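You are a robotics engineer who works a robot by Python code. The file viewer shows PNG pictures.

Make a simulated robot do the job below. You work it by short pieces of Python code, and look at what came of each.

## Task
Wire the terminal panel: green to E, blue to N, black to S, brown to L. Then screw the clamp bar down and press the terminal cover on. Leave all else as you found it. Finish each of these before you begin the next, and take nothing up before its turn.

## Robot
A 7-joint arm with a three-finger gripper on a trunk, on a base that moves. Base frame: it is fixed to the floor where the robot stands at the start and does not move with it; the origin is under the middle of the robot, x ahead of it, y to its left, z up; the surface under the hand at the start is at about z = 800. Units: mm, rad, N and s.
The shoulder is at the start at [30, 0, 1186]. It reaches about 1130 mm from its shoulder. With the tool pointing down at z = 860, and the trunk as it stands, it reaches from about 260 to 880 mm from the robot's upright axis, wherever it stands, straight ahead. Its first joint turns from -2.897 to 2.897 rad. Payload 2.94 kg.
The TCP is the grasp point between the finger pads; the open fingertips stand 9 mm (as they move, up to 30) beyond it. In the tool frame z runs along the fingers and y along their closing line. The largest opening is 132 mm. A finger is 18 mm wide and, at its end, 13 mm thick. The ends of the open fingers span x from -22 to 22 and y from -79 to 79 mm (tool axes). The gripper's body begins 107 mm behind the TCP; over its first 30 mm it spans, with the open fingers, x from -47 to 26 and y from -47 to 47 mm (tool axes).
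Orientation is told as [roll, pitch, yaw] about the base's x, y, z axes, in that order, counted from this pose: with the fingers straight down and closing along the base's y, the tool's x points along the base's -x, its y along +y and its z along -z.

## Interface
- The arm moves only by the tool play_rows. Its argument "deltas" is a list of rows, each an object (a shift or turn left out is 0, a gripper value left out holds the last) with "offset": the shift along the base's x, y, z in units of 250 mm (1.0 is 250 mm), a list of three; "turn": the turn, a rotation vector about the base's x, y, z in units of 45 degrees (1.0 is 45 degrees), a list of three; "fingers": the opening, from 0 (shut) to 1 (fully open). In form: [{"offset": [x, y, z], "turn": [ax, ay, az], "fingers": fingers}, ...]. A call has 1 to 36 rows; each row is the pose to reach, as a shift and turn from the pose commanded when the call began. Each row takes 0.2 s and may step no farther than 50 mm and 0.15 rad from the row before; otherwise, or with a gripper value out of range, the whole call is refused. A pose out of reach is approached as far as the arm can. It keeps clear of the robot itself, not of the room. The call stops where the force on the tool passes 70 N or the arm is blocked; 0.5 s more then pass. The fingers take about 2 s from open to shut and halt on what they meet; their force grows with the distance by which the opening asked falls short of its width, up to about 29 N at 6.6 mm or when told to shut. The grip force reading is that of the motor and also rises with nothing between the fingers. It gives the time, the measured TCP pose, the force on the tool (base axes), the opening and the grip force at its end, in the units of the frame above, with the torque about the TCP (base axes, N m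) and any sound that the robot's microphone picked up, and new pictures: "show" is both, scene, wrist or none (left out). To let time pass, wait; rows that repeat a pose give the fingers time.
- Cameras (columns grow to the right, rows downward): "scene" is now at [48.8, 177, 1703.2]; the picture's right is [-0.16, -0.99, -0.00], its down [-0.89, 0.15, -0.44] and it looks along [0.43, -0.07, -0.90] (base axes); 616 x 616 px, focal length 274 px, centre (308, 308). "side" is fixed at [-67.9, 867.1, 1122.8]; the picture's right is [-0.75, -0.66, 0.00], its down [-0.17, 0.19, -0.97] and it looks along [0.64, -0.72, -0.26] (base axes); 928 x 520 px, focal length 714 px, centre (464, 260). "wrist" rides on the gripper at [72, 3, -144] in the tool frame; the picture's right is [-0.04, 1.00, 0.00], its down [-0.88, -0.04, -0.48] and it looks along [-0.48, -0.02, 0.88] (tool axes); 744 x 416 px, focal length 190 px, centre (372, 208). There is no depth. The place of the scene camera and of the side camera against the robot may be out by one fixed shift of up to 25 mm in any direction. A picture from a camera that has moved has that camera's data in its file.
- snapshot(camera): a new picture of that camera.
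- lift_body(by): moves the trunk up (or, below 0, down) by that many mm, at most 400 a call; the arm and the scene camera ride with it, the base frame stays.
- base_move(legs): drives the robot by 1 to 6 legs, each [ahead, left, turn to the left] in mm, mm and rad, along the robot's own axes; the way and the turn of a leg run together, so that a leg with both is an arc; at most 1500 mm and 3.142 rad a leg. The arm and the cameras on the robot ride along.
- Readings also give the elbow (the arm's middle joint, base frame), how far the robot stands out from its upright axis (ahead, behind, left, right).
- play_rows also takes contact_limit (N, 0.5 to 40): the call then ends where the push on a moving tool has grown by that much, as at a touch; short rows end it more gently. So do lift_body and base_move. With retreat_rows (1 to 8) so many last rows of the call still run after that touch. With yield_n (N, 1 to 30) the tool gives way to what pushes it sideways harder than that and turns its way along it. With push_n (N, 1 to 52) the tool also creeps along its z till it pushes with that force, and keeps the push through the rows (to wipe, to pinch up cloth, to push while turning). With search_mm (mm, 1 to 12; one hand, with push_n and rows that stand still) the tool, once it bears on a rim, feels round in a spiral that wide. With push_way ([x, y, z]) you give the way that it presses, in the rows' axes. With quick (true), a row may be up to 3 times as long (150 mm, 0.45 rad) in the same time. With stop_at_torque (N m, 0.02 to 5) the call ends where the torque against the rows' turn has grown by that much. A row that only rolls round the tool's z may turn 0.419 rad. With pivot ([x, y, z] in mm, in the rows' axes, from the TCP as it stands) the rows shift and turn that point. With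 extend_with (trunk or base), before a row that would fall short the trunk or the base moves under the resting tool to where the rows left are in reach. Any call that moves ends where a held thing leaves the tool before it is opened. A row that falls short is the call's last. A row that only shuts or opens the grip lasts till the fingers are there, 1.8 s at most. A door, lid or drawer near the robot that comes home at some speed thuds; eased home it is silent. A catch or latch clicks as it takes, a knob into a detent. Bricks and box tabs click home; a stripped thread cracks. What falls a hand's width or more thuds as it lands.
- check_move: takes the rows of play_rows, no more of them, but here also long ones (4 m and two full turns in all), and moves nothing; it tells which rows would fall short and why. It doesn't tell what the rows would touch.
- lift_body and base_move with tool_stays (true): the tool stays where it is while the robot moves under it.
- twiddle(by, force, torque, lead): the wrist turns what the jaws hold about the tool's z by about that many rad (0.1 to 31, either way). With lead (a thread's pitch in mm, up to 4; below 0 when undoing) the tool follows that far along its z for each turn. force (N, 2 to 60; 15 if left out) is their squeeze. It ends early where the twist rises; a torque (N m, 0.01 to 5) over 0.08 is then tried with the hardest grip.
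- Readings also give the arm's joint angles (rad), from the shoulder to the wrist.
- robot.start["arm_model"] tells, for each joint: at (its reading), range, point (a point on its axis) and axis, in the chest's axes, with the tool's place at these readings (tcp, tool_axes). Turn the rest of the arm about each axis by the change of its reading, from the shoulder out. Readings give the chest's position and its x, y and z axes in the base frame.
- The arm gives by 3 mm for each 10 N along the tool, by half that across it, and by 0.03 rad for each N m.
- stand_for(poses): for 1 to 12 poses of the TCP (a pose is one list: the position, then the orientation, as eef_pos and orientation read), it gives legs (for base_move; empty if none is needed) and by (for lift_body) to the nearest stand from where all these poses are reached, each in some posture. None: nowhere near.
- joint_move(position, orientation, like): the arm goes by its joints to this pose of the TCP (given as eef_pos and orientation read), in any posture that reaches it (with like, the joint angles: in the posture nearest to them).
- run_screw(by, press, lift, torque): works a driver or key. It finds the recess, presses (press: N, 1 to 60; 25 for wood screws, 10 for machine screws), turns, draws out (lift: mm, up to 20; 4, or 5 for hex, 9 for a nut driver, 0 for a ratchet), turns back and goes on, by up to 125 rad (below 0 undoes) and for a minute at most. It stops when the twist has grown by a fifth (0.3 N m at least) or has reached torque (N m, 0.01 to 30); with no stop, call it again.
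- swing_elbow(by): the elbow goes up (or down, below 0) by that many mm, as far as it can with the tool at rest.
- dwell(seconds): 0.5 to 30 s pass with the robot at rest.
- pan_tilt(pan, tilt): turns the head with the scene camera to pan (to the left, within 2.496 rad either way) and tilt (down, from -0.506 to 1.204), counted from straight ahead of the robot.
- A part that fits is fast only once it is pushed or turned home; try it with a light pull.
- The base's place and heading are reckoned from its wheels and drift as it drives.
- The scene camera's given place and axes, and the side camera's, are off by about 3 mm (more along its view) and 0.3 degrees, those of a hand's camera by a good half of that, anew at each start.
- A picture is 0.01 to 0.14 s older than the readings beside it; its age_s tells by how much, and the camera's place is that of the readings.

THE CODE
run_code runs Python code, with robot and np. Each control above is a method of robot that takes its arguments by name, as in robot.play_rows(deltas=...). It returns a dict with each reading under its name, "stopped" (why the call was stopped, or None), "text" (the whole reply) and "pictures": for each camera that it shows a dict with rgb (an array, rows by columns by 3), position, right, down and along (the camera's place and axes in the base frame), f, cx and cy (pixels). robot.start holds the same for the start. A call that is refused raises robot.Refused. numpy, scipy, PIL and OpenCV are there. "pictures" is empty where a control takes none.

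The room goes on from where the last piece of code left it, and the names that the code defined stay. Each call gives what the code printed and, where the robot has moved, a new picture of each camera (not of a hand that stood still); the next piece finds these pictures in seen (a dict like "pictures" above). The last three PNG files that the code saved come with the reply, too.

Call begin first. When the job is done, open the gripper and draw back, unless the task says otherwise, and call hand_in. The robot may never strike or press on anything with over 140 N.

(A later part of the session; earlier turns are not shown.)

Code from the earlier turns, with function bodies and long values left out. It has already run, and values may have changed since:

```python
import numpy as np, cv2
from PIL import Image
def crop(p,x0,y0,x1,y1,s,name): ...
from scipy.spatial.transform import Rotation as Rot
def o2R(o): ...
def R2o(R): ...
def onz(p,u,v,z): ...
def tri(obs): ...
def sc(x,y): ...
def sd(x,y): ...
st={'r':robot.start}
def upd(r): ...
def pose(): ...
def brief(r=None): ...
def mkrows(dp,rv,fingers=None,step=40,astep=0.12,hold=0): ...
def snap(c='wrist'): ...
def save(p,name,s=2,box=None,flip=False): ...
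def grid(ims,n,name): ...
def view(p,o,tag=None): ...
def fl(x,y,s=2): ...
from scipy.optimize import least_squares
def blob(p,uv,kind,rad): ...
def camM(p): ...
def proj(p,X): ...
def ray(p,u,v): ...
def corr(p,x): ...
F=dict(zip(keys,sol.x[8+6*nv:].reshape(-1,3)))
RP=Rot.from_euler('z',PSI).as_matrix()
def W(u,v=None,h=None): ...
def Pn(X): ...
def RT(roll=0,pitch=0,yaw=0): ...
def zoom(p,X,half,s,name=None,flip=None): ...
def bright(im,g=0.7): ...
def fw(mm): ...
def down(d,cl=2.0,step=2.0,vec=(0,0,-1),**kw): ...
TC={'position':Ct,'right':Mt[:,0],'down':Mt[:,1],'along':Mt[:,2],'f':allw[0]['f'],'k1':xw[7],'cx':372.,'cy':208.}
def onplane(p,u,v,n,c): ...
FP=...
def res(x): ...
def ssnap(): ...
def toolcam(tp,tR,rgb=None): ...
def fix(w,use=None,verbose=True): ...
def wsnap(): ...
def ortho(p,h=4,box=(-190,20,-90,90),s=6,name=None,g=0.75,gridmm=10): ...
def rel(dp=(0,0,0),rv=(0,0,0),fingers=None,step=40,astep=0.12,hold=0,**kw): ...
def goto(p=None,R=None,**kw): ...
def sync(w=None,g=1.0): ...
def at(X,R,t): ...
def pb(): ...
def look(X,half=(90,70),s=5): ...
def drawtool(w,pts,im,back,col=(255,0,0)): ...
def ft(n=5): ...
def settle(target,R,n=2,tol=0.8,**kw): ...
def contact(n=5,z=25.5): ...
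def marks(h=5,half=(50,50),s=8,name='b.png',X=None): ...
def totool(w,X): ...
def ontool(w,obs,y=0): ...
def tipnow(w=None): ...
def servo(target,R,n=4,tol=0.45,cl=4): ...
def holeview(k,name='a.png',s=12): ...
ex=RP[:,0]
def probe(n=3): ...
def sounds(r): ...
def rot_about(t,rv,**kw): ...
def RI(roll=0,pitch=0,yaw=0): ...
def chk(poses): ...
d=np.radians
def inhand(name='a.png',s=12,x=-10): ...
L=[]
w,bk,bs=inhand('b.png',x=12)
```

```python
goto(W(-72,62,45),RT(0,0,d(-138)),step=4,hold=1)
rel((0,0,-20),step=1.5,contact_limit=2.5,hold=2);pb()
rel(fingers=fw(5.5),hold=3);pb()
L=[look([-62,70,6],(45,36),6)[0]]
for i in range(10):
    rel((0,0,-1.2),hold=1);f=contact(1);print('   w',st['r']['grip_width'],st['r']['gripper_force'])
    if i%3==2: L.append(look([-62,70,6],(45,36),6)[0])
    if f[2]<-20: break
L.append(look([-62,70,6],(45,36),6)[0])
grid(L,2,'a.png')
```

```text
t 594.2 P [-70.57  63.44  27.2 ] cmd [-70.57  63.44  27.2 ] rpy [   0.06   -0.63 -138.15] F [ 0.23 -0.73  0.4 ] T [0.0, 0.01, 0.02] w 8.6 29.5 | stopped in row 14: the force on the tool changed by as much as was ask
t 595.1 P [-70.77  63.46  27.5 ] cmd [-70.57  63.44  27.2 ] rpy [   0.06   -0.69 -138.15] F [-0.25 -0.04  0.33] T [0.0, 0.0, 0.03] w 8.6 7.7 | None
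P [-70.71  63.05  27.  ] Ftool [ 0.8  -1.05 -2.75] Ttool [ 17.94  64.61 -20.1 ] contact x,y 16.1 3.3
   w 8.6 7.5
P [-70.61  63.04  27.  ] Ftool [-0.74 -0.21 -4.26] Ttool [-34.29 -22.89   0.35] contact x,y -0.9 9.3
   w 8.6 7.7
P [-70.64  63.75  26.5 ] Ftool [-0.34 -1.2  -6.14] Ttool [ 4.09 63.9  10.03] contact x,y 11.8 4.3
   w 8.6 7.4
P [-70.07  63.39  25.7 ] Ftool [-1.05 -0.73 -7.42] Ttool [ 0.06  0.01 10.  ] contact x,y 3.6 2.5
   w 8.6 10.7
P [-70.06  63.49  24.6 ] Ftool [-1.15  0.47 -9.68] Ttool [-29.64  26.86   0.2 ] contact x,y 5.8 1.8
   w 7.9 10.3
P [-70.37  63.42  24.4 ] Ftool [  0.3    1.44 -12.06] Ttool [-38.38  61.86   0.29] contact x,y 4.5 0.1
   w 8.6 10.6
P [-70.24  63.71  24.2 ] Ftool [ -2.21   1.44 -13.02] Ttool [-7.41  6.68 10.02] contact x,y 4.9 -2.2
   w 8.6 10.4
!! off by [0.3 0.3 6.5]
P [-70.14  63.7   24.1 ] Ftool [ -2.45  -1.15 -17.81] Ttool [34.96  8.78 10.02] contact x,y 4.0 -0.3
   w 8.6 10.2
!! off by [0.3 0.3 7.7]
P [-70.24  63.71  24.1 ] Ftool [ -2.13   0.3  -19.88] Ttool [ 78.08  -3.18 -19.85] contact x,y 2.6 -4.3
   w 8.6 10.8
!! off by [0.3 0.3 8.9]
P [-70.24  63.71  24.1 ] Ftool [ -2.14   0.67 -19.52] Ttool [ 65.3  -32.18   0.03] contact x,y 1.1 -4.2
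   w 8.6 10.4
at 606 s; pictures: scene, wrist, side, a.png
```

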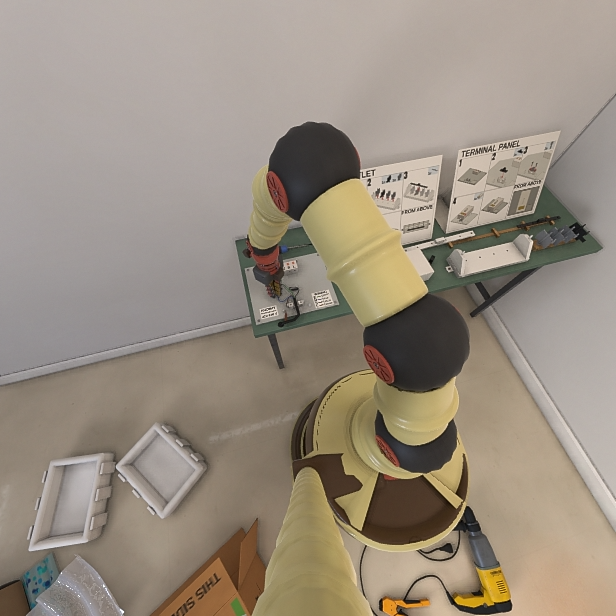

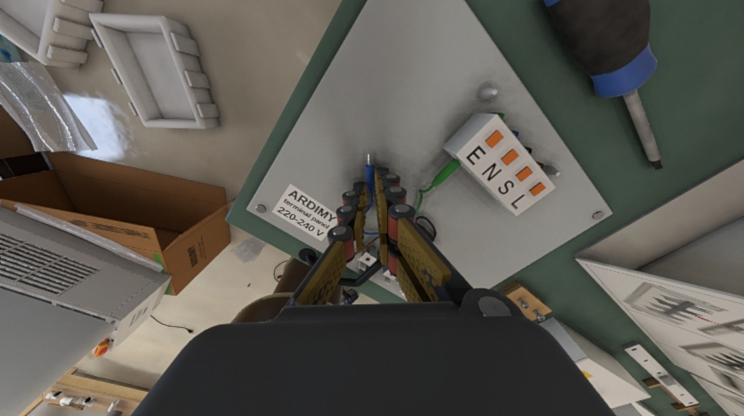

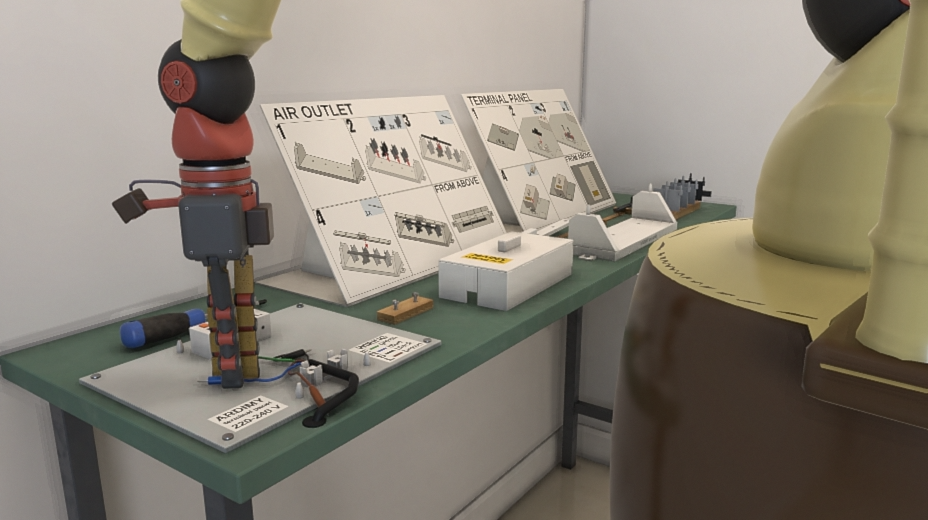

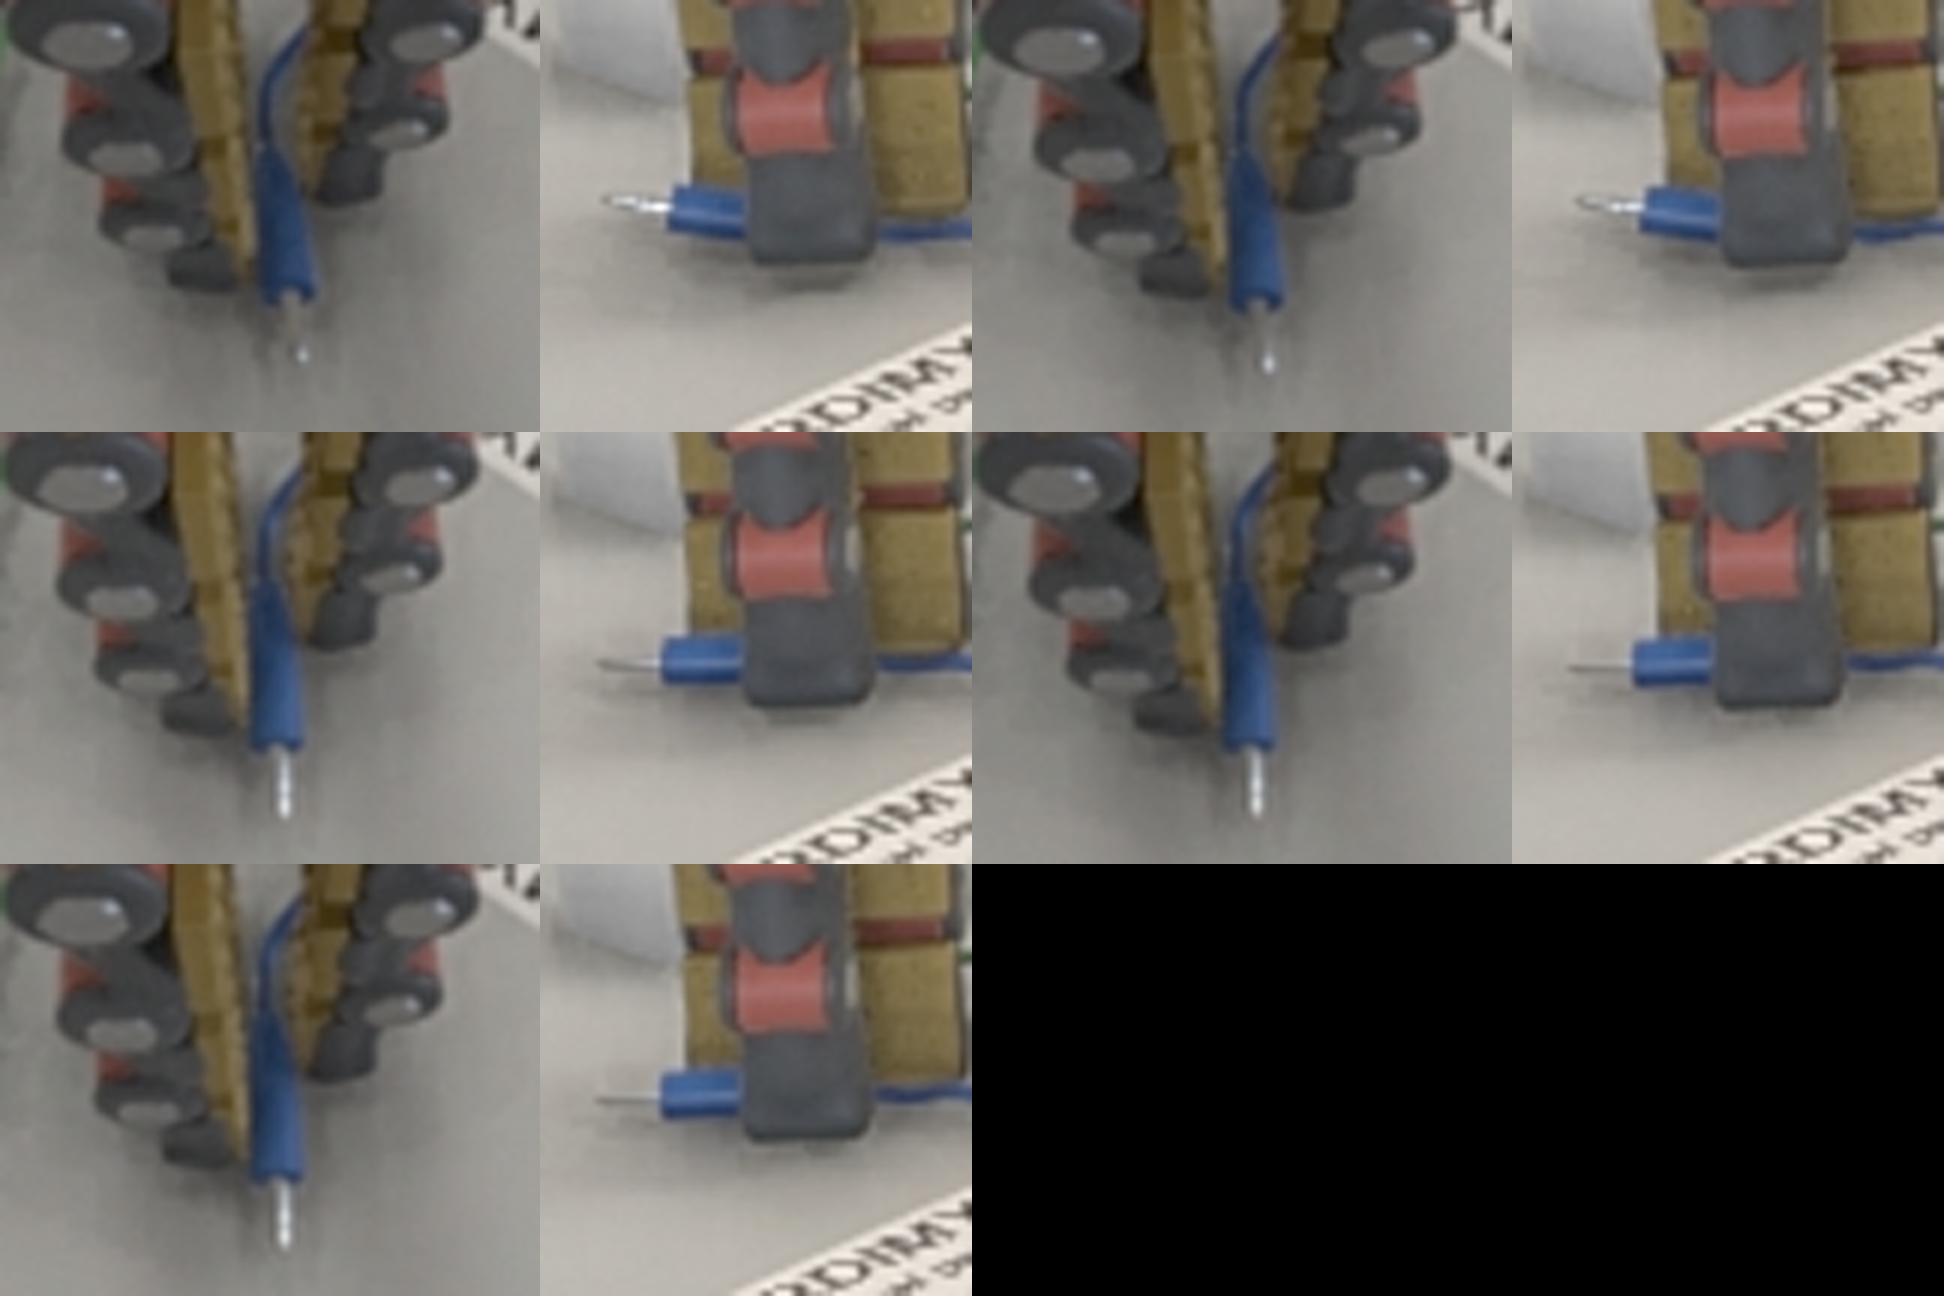

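```python
rel((0,0,6),step=2,hold=1)
rel(fingers=0,hold=3)
rel((0,0,14),step=3,hold=3);pb()
w,bk,bs=inhand('b.png',x=18)
```

```text
t 613.9 P [-71.18  61.39  34.2 ] cmd [-70.57  63.44  35.2 ] rpy [   0.17   -0.11 -138.09] F [-0.04 -0.21  0.43] T [-0.01, -0.01, 0.03] w 7.9 28.5 | None
fix ['bE', 'bN', 'bS', 'bL', 'pL'] d [-0.54  1.21  0.34] [-0.93 -0.1   0.79] rms 0.55 tcp [-71.72  62.6   34.54]
at 614 s; pictures: scene, wrist, side, b.png
```

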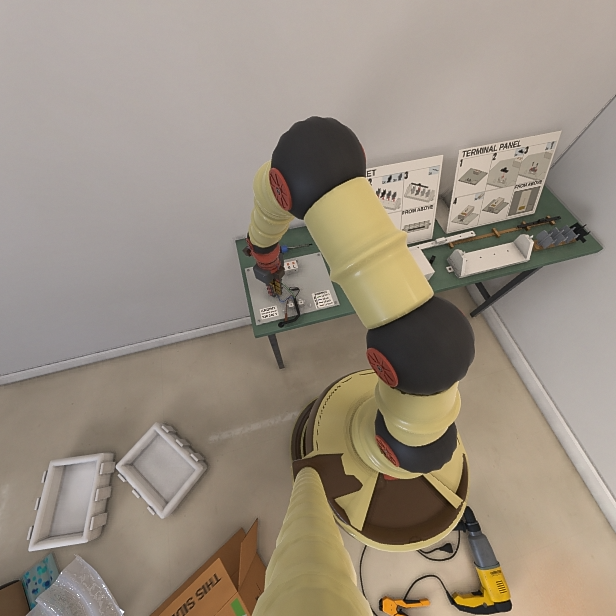

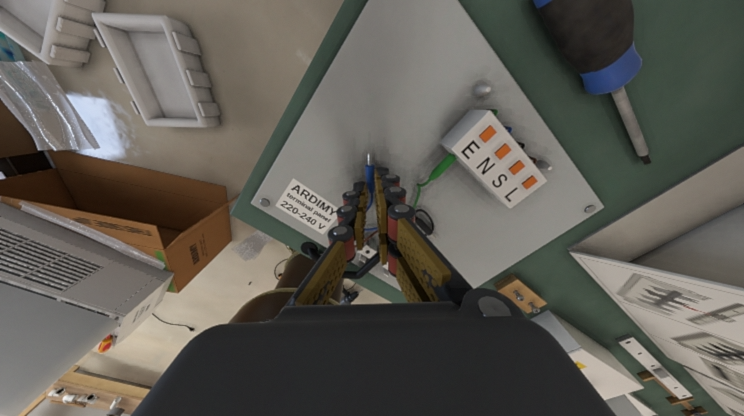

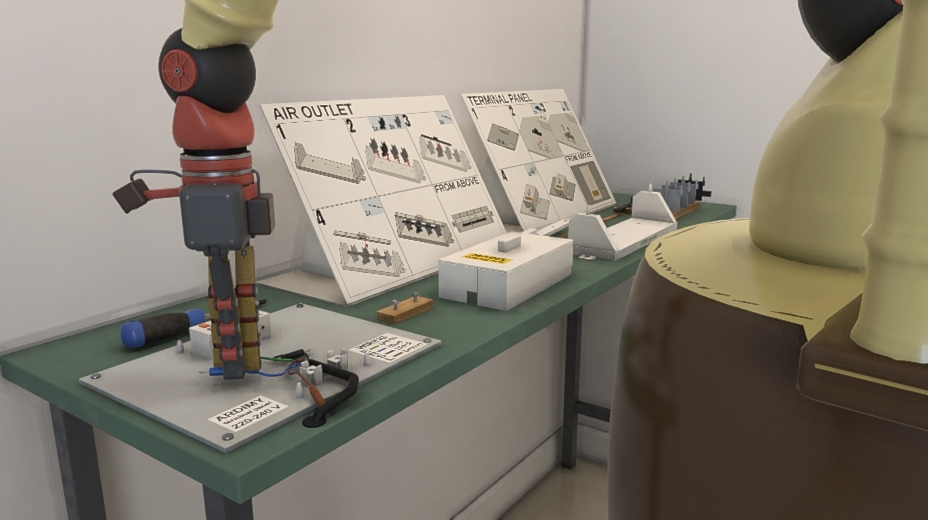

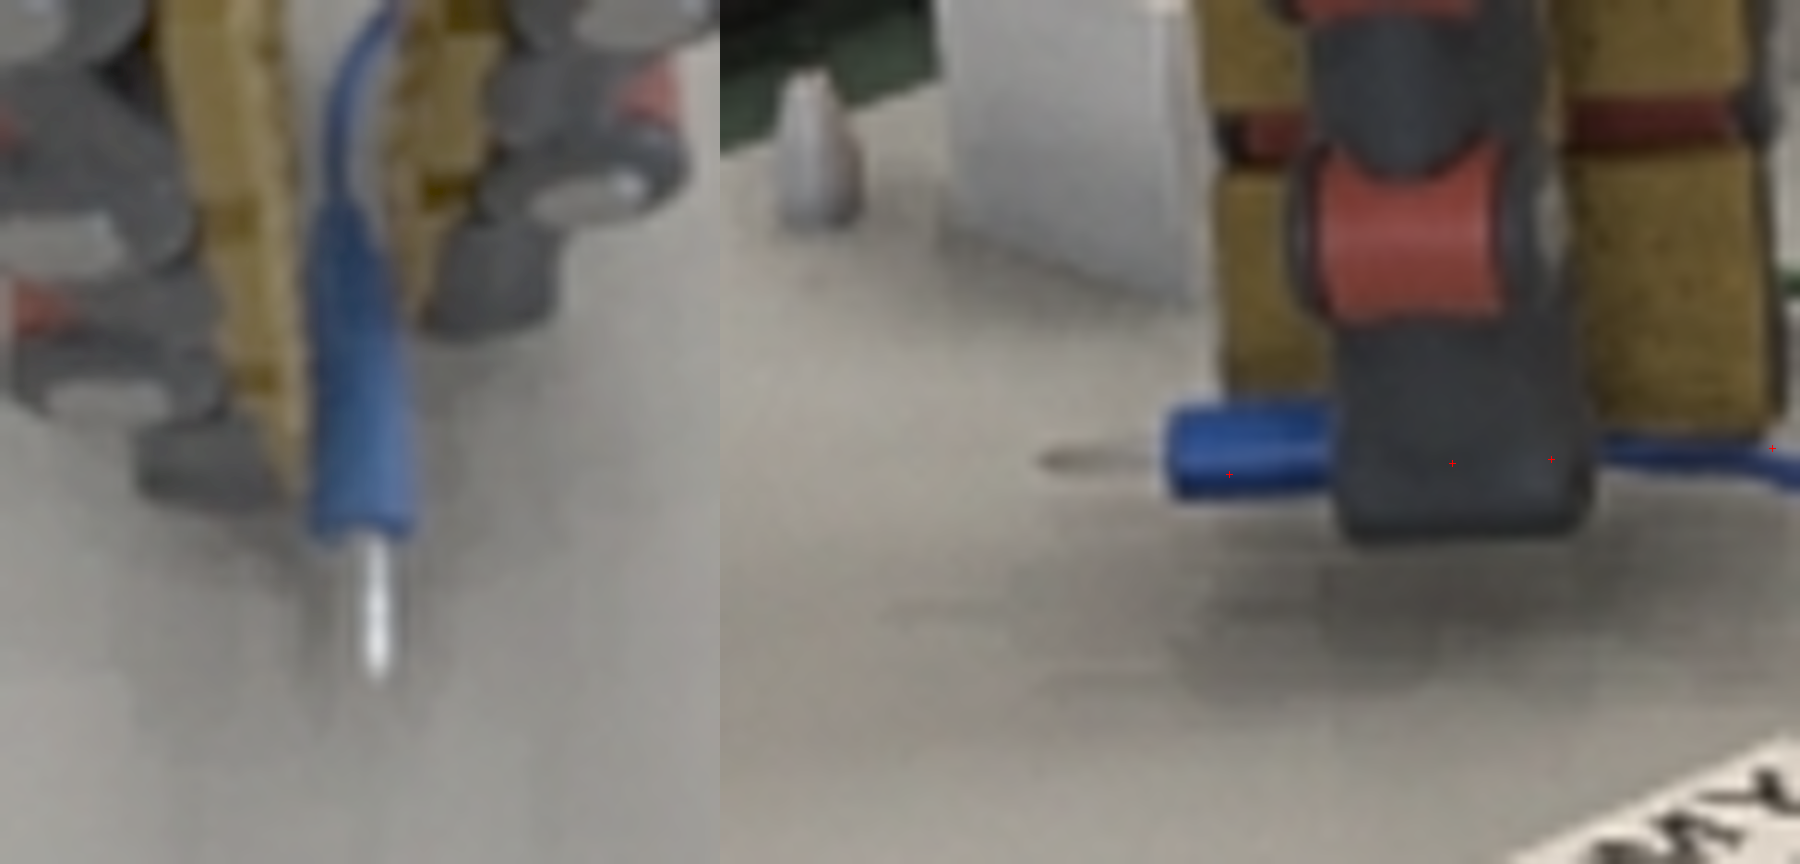

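```python
pts={}
for n,a,b in [('tip',(379,685),(1035,461)),('front',(366,530),(1170,453))]:
    X,e=tri([bk(*a),bs(*b)]);pts[n]=totool(w,X);print(n,pts[n],e)
print(ontool(w,bs(1180,405),0),ontool(w,bs(1330,399),0),ontool(w,bs(1180,502),0),ontool(w,bs(1330,497),0),'pad corner',ontool(w,bs(1760,437),4))
print([onplane(TC,*bk(*q)[1:],[0,0,1],21.5) for q in[(350,290),(359,400),(366,520),(379,680)]])
```

```text
tip [36.1  -0.64 20.95] [[0.0, 0.0], [-0.0, -0.0]]
front [25.15 -0.36 20.82] [[-0.1, -0.3], [0.3, -0.2]]
[24.29 -0.   16.85] [12.32 -0.   16.94] [25.09  0.   25.48] [13.09 -0.   25.67] pad corner [-21.11   4.    23.87]
[array([ 5.69,  0.  , 21.5 ]), array([14.66, -0.27, 21.5 ]), array([23.96, -0.34, 21.5 ]), array([35.65, -0.69, 21.5 ])]
at 614 s; pictures: none, as the robot has not moved
```

```python
def align(R,dirt,target=None):
    target=ex if target is None else target
    a=R@(np.array(dirt,float)/np.linalg.norm(dirt));c=np.cross(a,target)
    return Rot.from_rotvec(c/max(np.linalg.norm(c),1e-9)*np.arcsin(min(1,np.linalg.norm(c)))).as_matrix()@R
tip=np.array([36.1,-0.65,20.95]);dirt=[1,-0.024,0]
Ri=align(RI(d(25),0,d(-179.9)),dirt)
goto(W(-70,55,62),step=4,contact_limit=6);pb()
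goto(at([-22,16,40],Ri,tip),Ri,step=4,astep=0.06,contact_limit=6,hold=1);pb()
goto(at([-7,10,30],Ri,tip),Ri,step=3,contact_limit=4,hold=1);pb()
w=servo([-6,10,15],Ri);pb()
def holeview(k,name='a.png',s=12,off=-8):
    w=fix(wsnap());sv=ssnap();c=W(np.array(FP[k])+[off,0,0])
    im,bk=zoom(w,c,(30,36),s);im=bright(im,.7);im2,bs=zoom(sv,c,(45,36),s)
    drawtool(w,[w['tp']+w['tR']@tip,W(FP[k])],im,bk)
    drawtool(sv,[w['tp']+w['tR']@tip,W(FP[k])],im2,bs)
    Image.fromarray(np.hstack([im,im2])).save(name);return w,bk,lambda x,y:bs(x-im.shape[1],y)
w,bk,bs=holeview('hN')
```

```text
t 619.7 P [-70.28  53.56  62.8 ] cmd [-70.  55.  62.] rpy [   0.17   -0.11 -138.09] F [0.37 0.67 0.4 ] T [0.04, -0.01, -0.01] w 7.9 29.1 | None
t 623.1 P [-60.47   5.5   59.8 ] cmd [-58.11   7.34  59.08] rpy [-25.27   0.11 178.5 ] F [-0.43 -0.26  0.1 ] T [0.0, 0.01, -0.02] w 7.9 28.6 | None
t 625.1 P [-43.96  -0.13  48.6 ] cmd [-43.11   1.34  49.08] rpy [-24.93  -0.06 178.79] F [ 0.08 -1.21 -0.6 ] T [0.02, 0.01, 0.01] w 7.9 28.8 | None
  tip [-8.19 10.31 30.53] meas [-7.69  8.51 29.84] rot err [-0.02  0.59  0.08]
  tip [-6.23 10.   16.87] meas [-5.39  8.24 16.14] rot err [0.01 0.53 0.05]
  tip [-6.28  9.5  16.07] meas [-5.74  8.92 13.84] rot err [ 0.08  0.35 -0.04]
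  tip [-6.03  9.19 14.66] meas [-6.03  7.9  13.94] rot err [ 0.14  0.51 -0.19]
  tip [-5.5   8.31 12.08] meas [-5.63  8.87 11.44]
t 630.2 P [-41.91   0.26  30.2 ] cmd [-40.48   2.08  31.47] rpy [-24.93  -0.06 178.73] F [ 0.08 -0.38  0.19] T [0.01, 0.0, -0.01] w 7.9 29.2 | None
fix ['pL', 'pR'] d [ 0.13 -0.55  0.67] [-0.34  0.31 -0.3 ] rms 6.97 tcp [-41.79  -0.28  30.87]
at 631 s; pictures: scene, wrist, side, a.png
```

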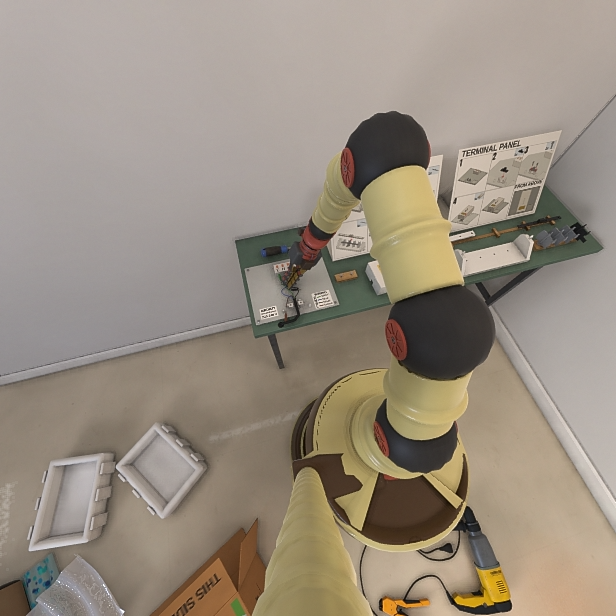

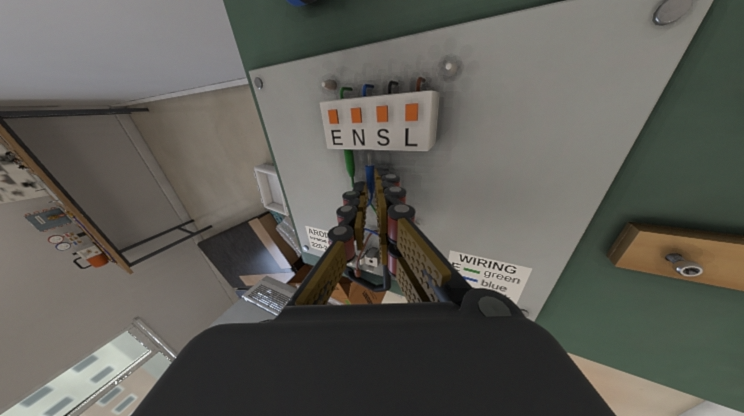

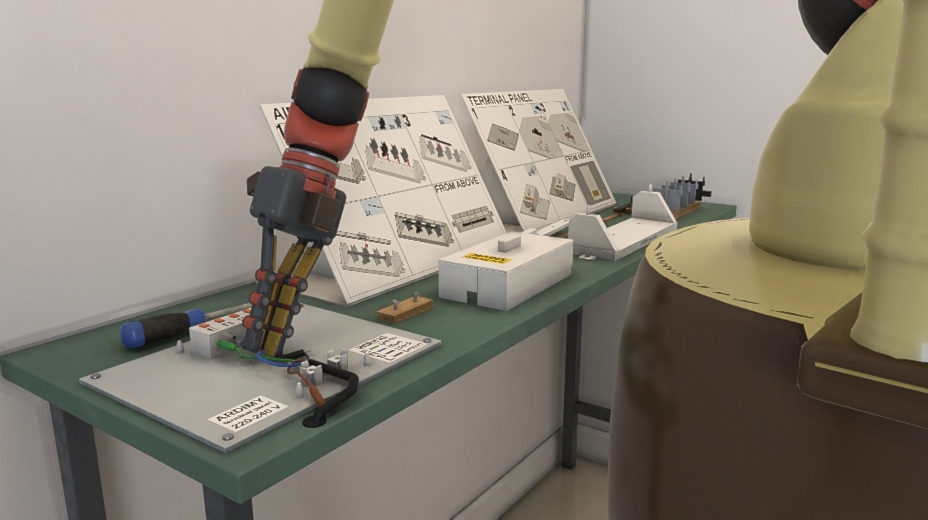

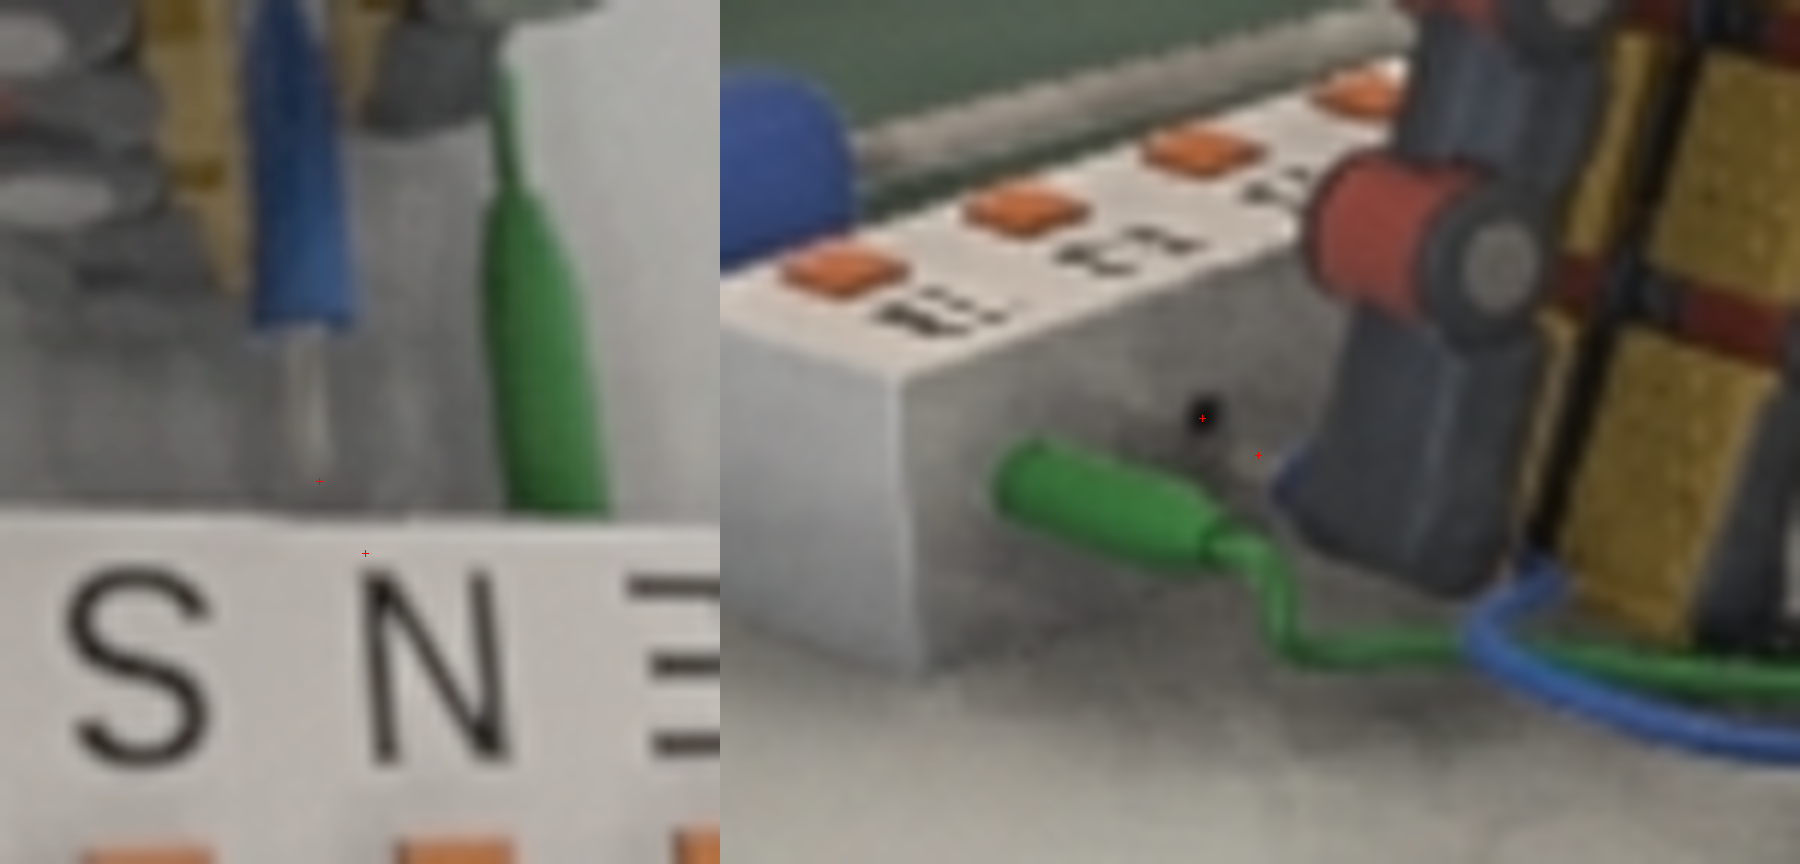

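```python
for k in ['hE','hN','hS','hL','bE','bN','bS','bL','pL','pR']: FP[k]=Pn(F[k]).tolist()
for k in ['hE','hN','hS','hL']: FP[k][0]=0;FP[k][2]=15.1
def orange(w):
    im=w['rgb'].astype(float);r,g,b=im[...,0],im[...,1],im[...,2]
    sc=(r-b)/(r+g+b+1);m=((sc>0.2)&(r>1.45*g)&(r>110)).astype(np.uint8)
    n,lab,stt,cen=cv2.connectedComponentsWithStats(m);out=[]
    for i in range(1,n):
        if stt[i,4]<12 or stt[i,4]>900: continue
        mm=cv2.dilate((lab==i).astype(np.uint8),np.ones((5,5),np.uint8))>0
        d_=(r-b);hi=np.percentile(d_[lab==i],60);lo=np.percentile(d_[mm],10)
        ww=np.clip((d_-lo)/(hi-lo)-.15,0,.7)*mm;yy,xx=np.nonzero(mm)
        ring=mm&~(cv2.dilate((lab==i).astype(np.uint8),np.ones((3,3),np.uint8))>0)
        clean=np.percentile(im.mean(2)[ring],8)>0.62*np.median(im.mean(2)[ring])
        out.append((np.array([(ww[mm]*(xx+.5)).sum(),(ww[mm]*(yy+.5)).sum()])/ww.sum(),clean))
    return out
def fix(w,use=None,verbose=True):
    ob=[];og=orange(w)
    for k in use or ['hE','hN','hS','hL','bE','bN','bS','bL','pL','pR']:
        X=W(FP[k]);uv=proj(w,X);dd=np.linalg.norm(X-w['position'])
        if (X-w['position'])@w['along']<20 or not(5<uv[0]<739 and 5<uv[1]<300): continue
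        if k[0]=='b':
            c=[q for q,cl in og if cl and np.linalg.norm(q-uv)<5]
            if c: ob.append((k,X,c[0]))
            continue
        if k[0]=='h' and Pn(w['position'])[0]>-40: continue
        rad={'h':4.0,'p':5.0}[k[0]]*190/dd
        b=blob(w,uv,'d',max(rad,3.2))
        if b is not None and np.linalg.norm(b-uv)<3.0:
            x0,y0=int(b[0]),int(b[1]);rr=int(max(rad,3.2));pt=w['rgb'][max(0,y0-rr):y0+rr+1,max(0,x0-rr):x0+rr+1].astype(float)
            sat=(pt.max(2)-pt.min(2)).max();pt=pt.mean(2)
            edge=np.concatenate([pt[0],pt[-1],pt[:,0],pt[:,-1]])
            if edge.min()>0.62*np.median(edge) and np.median(edge)>85 and sat<35: ob.append((k,X,b))
    def mk(x): return toolcam(w['tp']+x[:3],Rot.from_rotvec(x[3:]).as_matrix()@w['tR'],w['rgb'])
    def res(x):
        c=mk(x);return np.concatenate([(proj(c,X)-b)/0.15 for k,X,b in ob]+[x[:3]/0.7,x[3:]/0.002])
    s=least_squares(res,np.zeros(6),loss='soft_l1',x_scale=[1,1,1,.002,.002,.002]);c=mk(s.x);c['n']=len(ob)
    if verbose: print('fix',[k for k,_,_ in ob],'d',s.x[:3]@RP,s.x[3:]*1e3,'rms',round(float(np.sqrt(np.mean(s.fun**2))),2),'tcp',Pn(c['tp']))
    return c
w=fix(wsnap());print(tipnow(w),tipnow())
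w=servo([-4,10,15],Ri,n=6);pb()
w,bk,bs=holeview('hN')
```

```text
fix ['bE', 'bN', 'bS', 'bL'] d [-0.03  2.11  1.95] [ 0.23 -0.33 -0.19] rms 1.12 tcp [-41.94   2.37  32.15]
[-5.65 10.98 13.41] [-5.63  8.87 11.44]
  tip [-5.65 10.99 13.36] meas [-5.63  8.87 11.44] rot err [0.02 0.55 0.06]
  tip [-3.87 10.53 14.29] meas [-3.45  9.55 14.04] rot err [0.03 0.53 0.05]
  tip [-3.07 10.31 14.6 ] meas [-2.85  9.49 14.44] rot err [0.03 0.53 0.05]
t 636.5 P [-39.13   0.88  33.2 ] cmd [-39.27   0.87  33.35] rpy [-24.93  -0.06 178.73] F [ 0.04 -0.54 -0.6 ] T [0.01, 0.0, -0.01] w 7.9 28.8 | None
fix ['bE', 'bN', 'bS', 'bL'] d [-0.25  0.83  0.11] [-0.07 -0.06 -0.43] rms 0.44 tcp [-39.39   1.71  33.31]
at 637 s; pictures: scene, wrist, side, a.png
```

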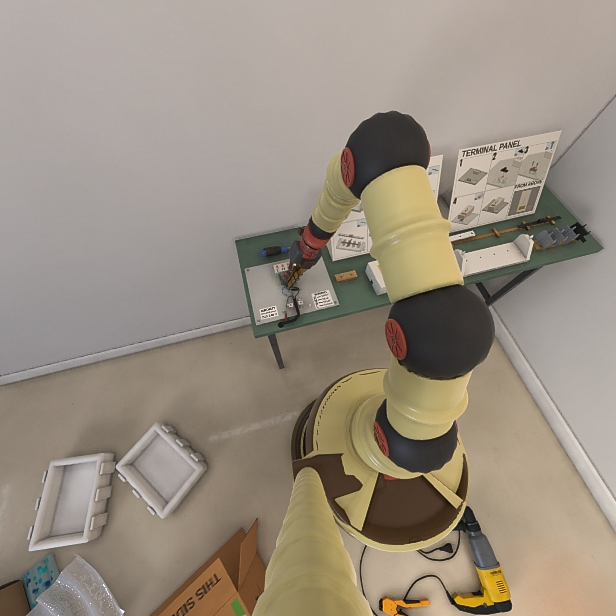

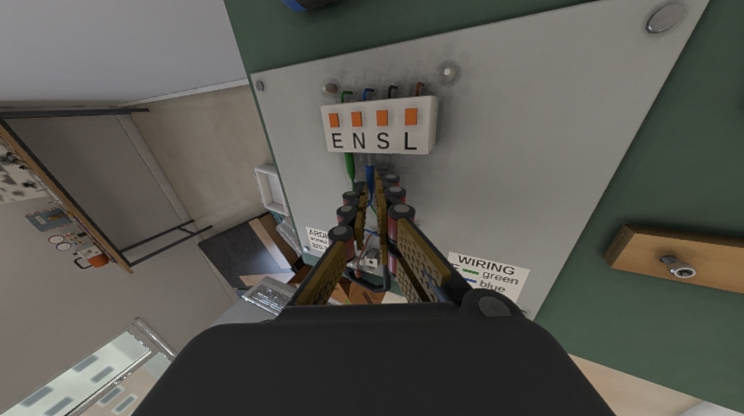

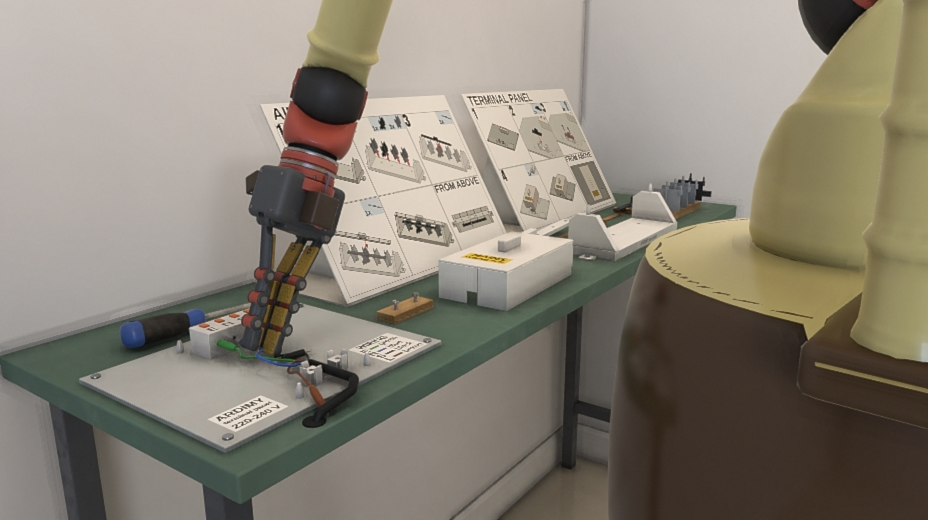

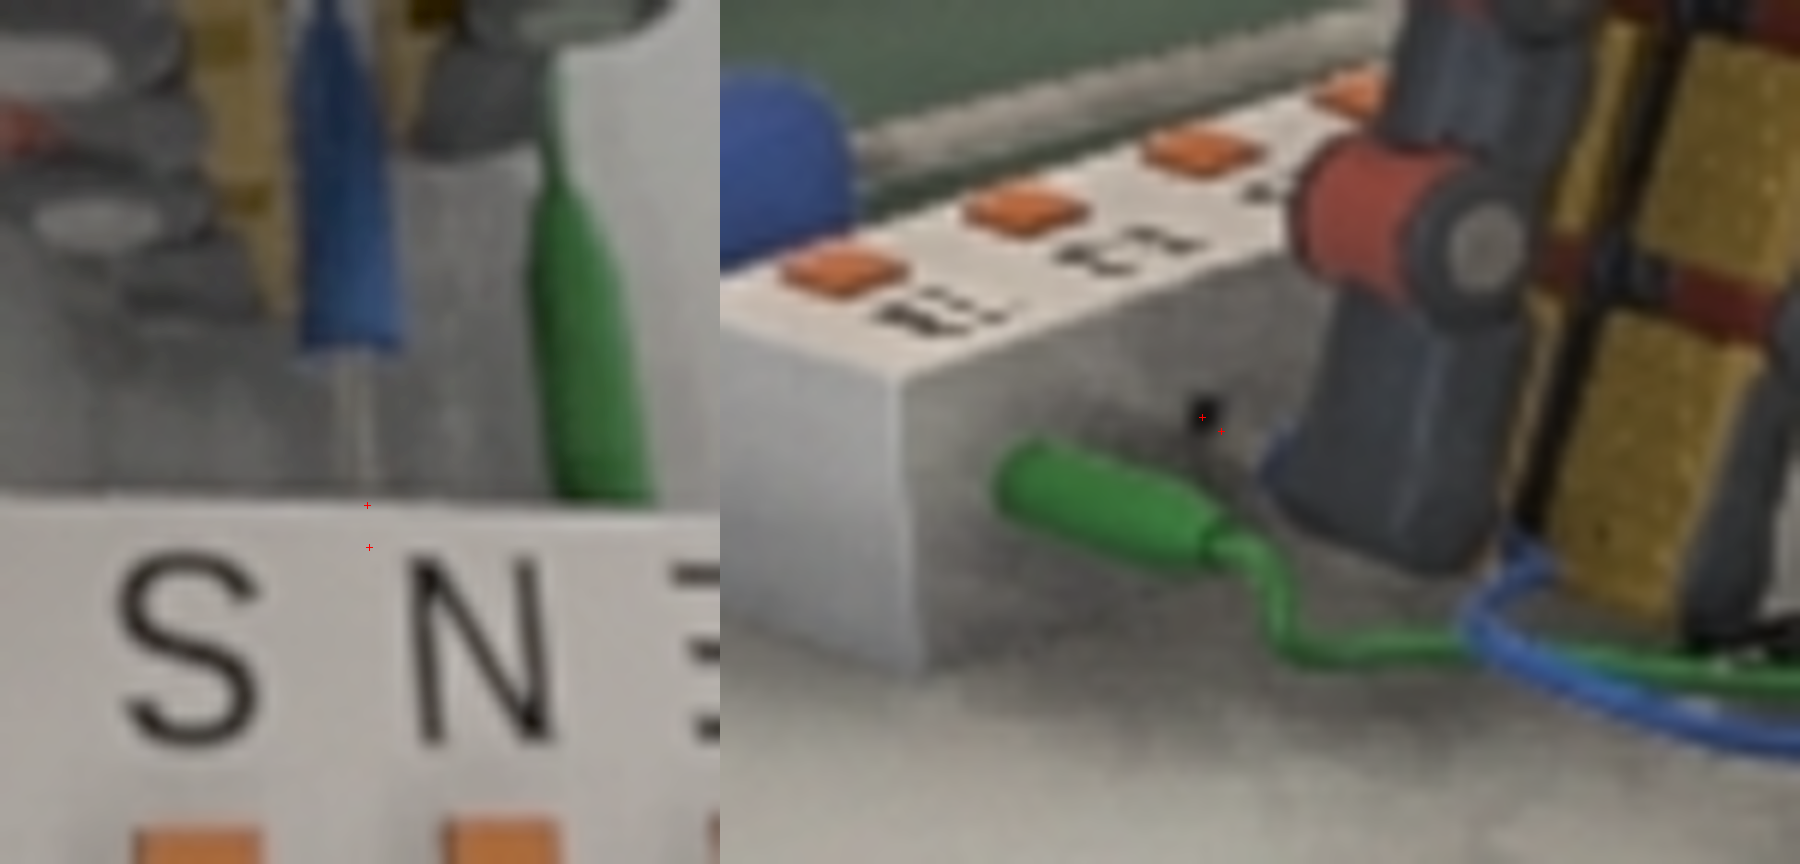

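```python
def push(n,lim,stepmm=1.0,dz=0.0):
    heard=False
    for i in range(n):
        r=rel(ex*stepmm+[0,0,dz],hold=2);sounds(r);heard|='heard' in r['text']
        if r['stopped']: pb();break
        w=fix(wsnap(),verbose=False);Fm=np.array(r['mean force'])@RP
        print('tip',tipnow(w),'meas',tipnow(),'F',Fm,'w',r['grip_width'])
        if Fm[0]<-lim or np.abs(Fm[1:]).max()>10: break
    return heard
rel((0,0,0.4))
push(8,5)
w,bk,bs=holeview('hN')
```

```text
tip [-2.26 10.13 15.83] meas [-2.53  8.65 15.14] F [-0.24  0.02  0.26] w 7.9
tip [-1.31  9.85 14.96] meas [-0.95  7.48 14.74] F [-0.02  0.09 -0.52] w 7.9
tip [-1.46  9.85 15.05] meas [-1.15  7.5  14.74] F [ 0.37 -0.16 -0.3 ] w 7.9
tip [ 0.67 10.04 15.48] meas [ 0.51  8.59 15.34] F [0.27 0.2  0.04] w 7.9
tip [ 0.8  10.07 15.59] meas [ 0.54  8.54 15.37] F [-0.07 -0.03  0.  ] w 7.9
tip [ 1.48 10.12 15.58] meas [ 2.77  7.81 15.57] F [-1.7  -1.66  1.31] w 7.9
tip [ 2.77 10.07 15.68] meas [ 2.87  7.8  16.07] F [-2.25 -1.74  1.75] w 7.9
tip [ 3.08 10.01 15.78] meas [ 3.17  7.66 16.  ] F [-1.97  0.05  0.2 ] w 7.9
fix ['bE', 'bN', 'bS', 'bL'] d [-0.1   2.33 -0.2 ] [-0.22  0.07  0.34] rms 0.94 tcp [-33.19   1.38  34.6 ]
at 648 s; pictures: scene, wrist, side, a.png
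```

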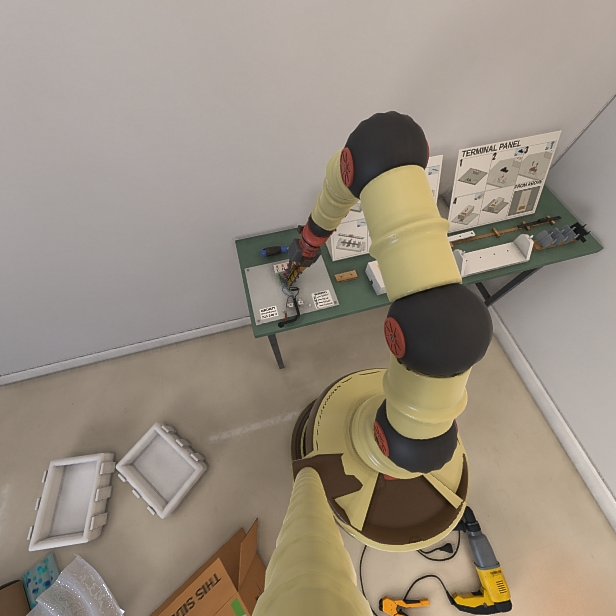

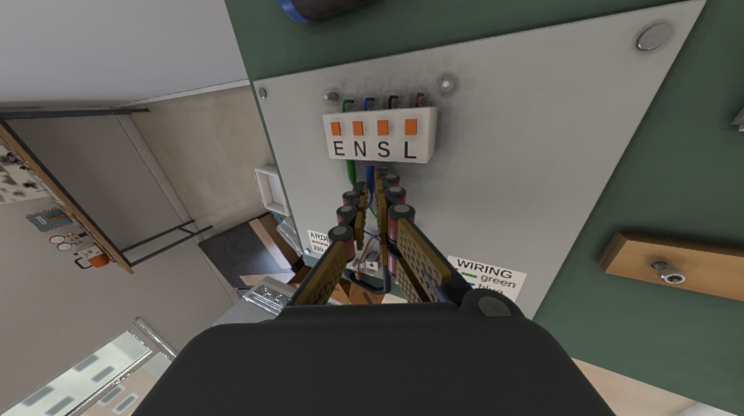

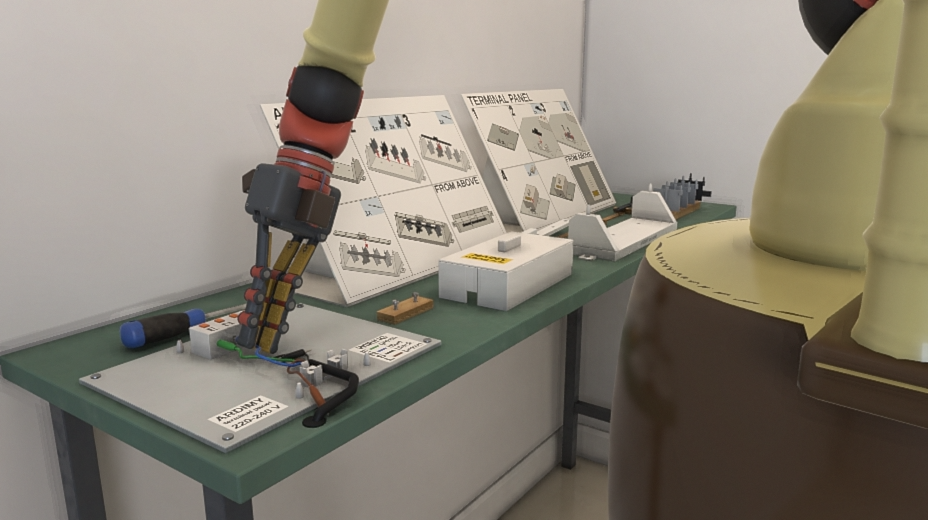

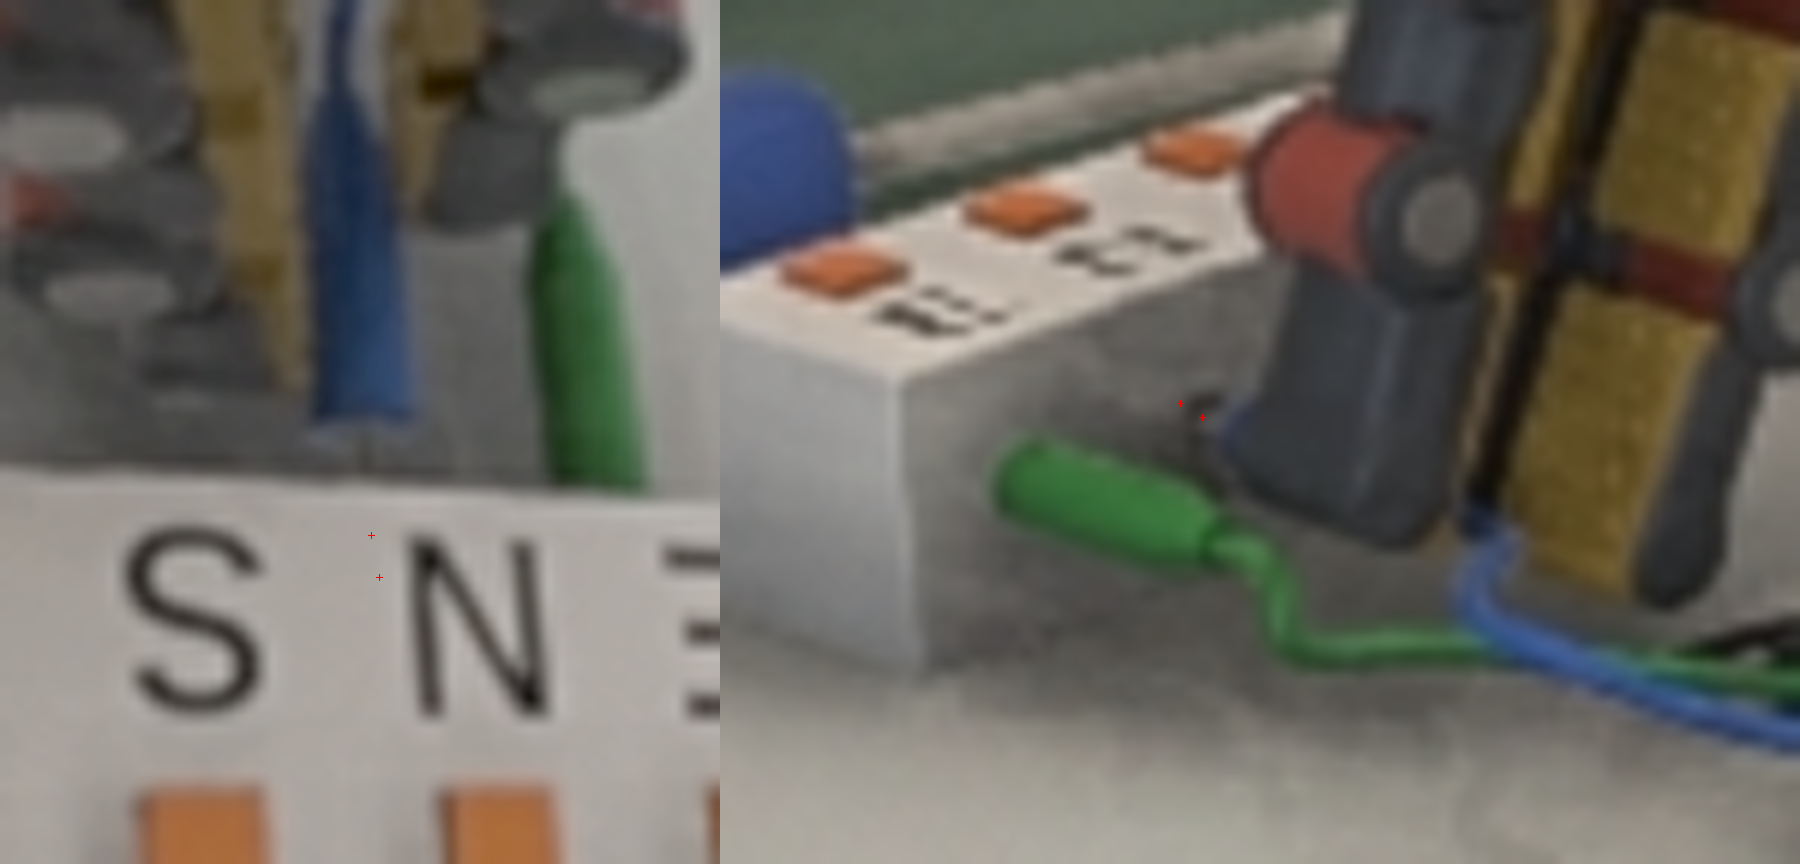

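```python
push(18,16)
w,bk,bs=holeview('hN')
```

```text
tip [ 4.74 10.1  15.59] meas [ 4.28  7.64 15.1 ] F [-3.15 -0.27  0.19] w 7.9
tip [ 4.79 10.09 15.59] meas [ 4.27  7.54 15.  ] F [-3.32  0.49 -0.34] w 7.9
tip [ 5.45 10.   15.85] meas [ 6.17  8.58 16.43] F [-4.62 -1.01 -0.08] w 7.9
tip [ 6.28 10.1  15.58] meas [ 6.81  8.18 15.23] F [-6.74 -1.14  1.45] w 7.9
tip [ 6.86 10.25 15.22] meas [ 7.33  8.23 14.85] F [-8.09 -0.66  2.73] w 7.9
tip [ 7.08 10.37 14.93] meas [ 7.3   8.33 14.48] F [-8.2  -0.91  1.72] w 7.9
   SOUND heard: snap
tip [ 9.84 10.18 15.34] meas [10.21  8.43 15.48] F [-5.7   1.58  1.37] w 7.9
tip [10.67 10.22 15.32] meas [10.93  7.63 15.3 ] F [-5.77  0.18  1.27] w 7.9
tip [10.71 10.26 15.25] meas [10.93  7.63 15.3 ] F [-3.99  0.9  -0.83] w 7.9
tip [10.9  10.17 15.37] meas [11.21  7.67 15.3 ] F [-5.68  1.32  0.92] w 7.9
tip [10.99 10.17 15.34] meas [11.27  7.64 15.32] F [-9.3  -0.38  1.83] w 7.9
tip [11.02 10.16 15.32] meas [11.31  7.66 15.3 ] F [-10.69  -0.58   4.77] w 7.9
!! off by [-6.26 -2.64  0.45]
tip [10.94 10.38 15.01] meas [11.25  7.8  15.06] F [-15.05  -1.65   5.93] w 7.9
!! off by [-6.65 -2.44 -0.25]
tip [10.93 10.47 14.76] meas [11.78  8.07 14.2 ] F [-16.96  -1.52   5.27] w 7.9
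fix ['bE', 'bN', 'bL'] d [-0.84  2.37  0.56] [ 0.17 -0.15  0.72] rms 1.07 tcp [-24.97   1.49  34.06]
at 664 s; pictures: scene, wrist, side, a.png
```

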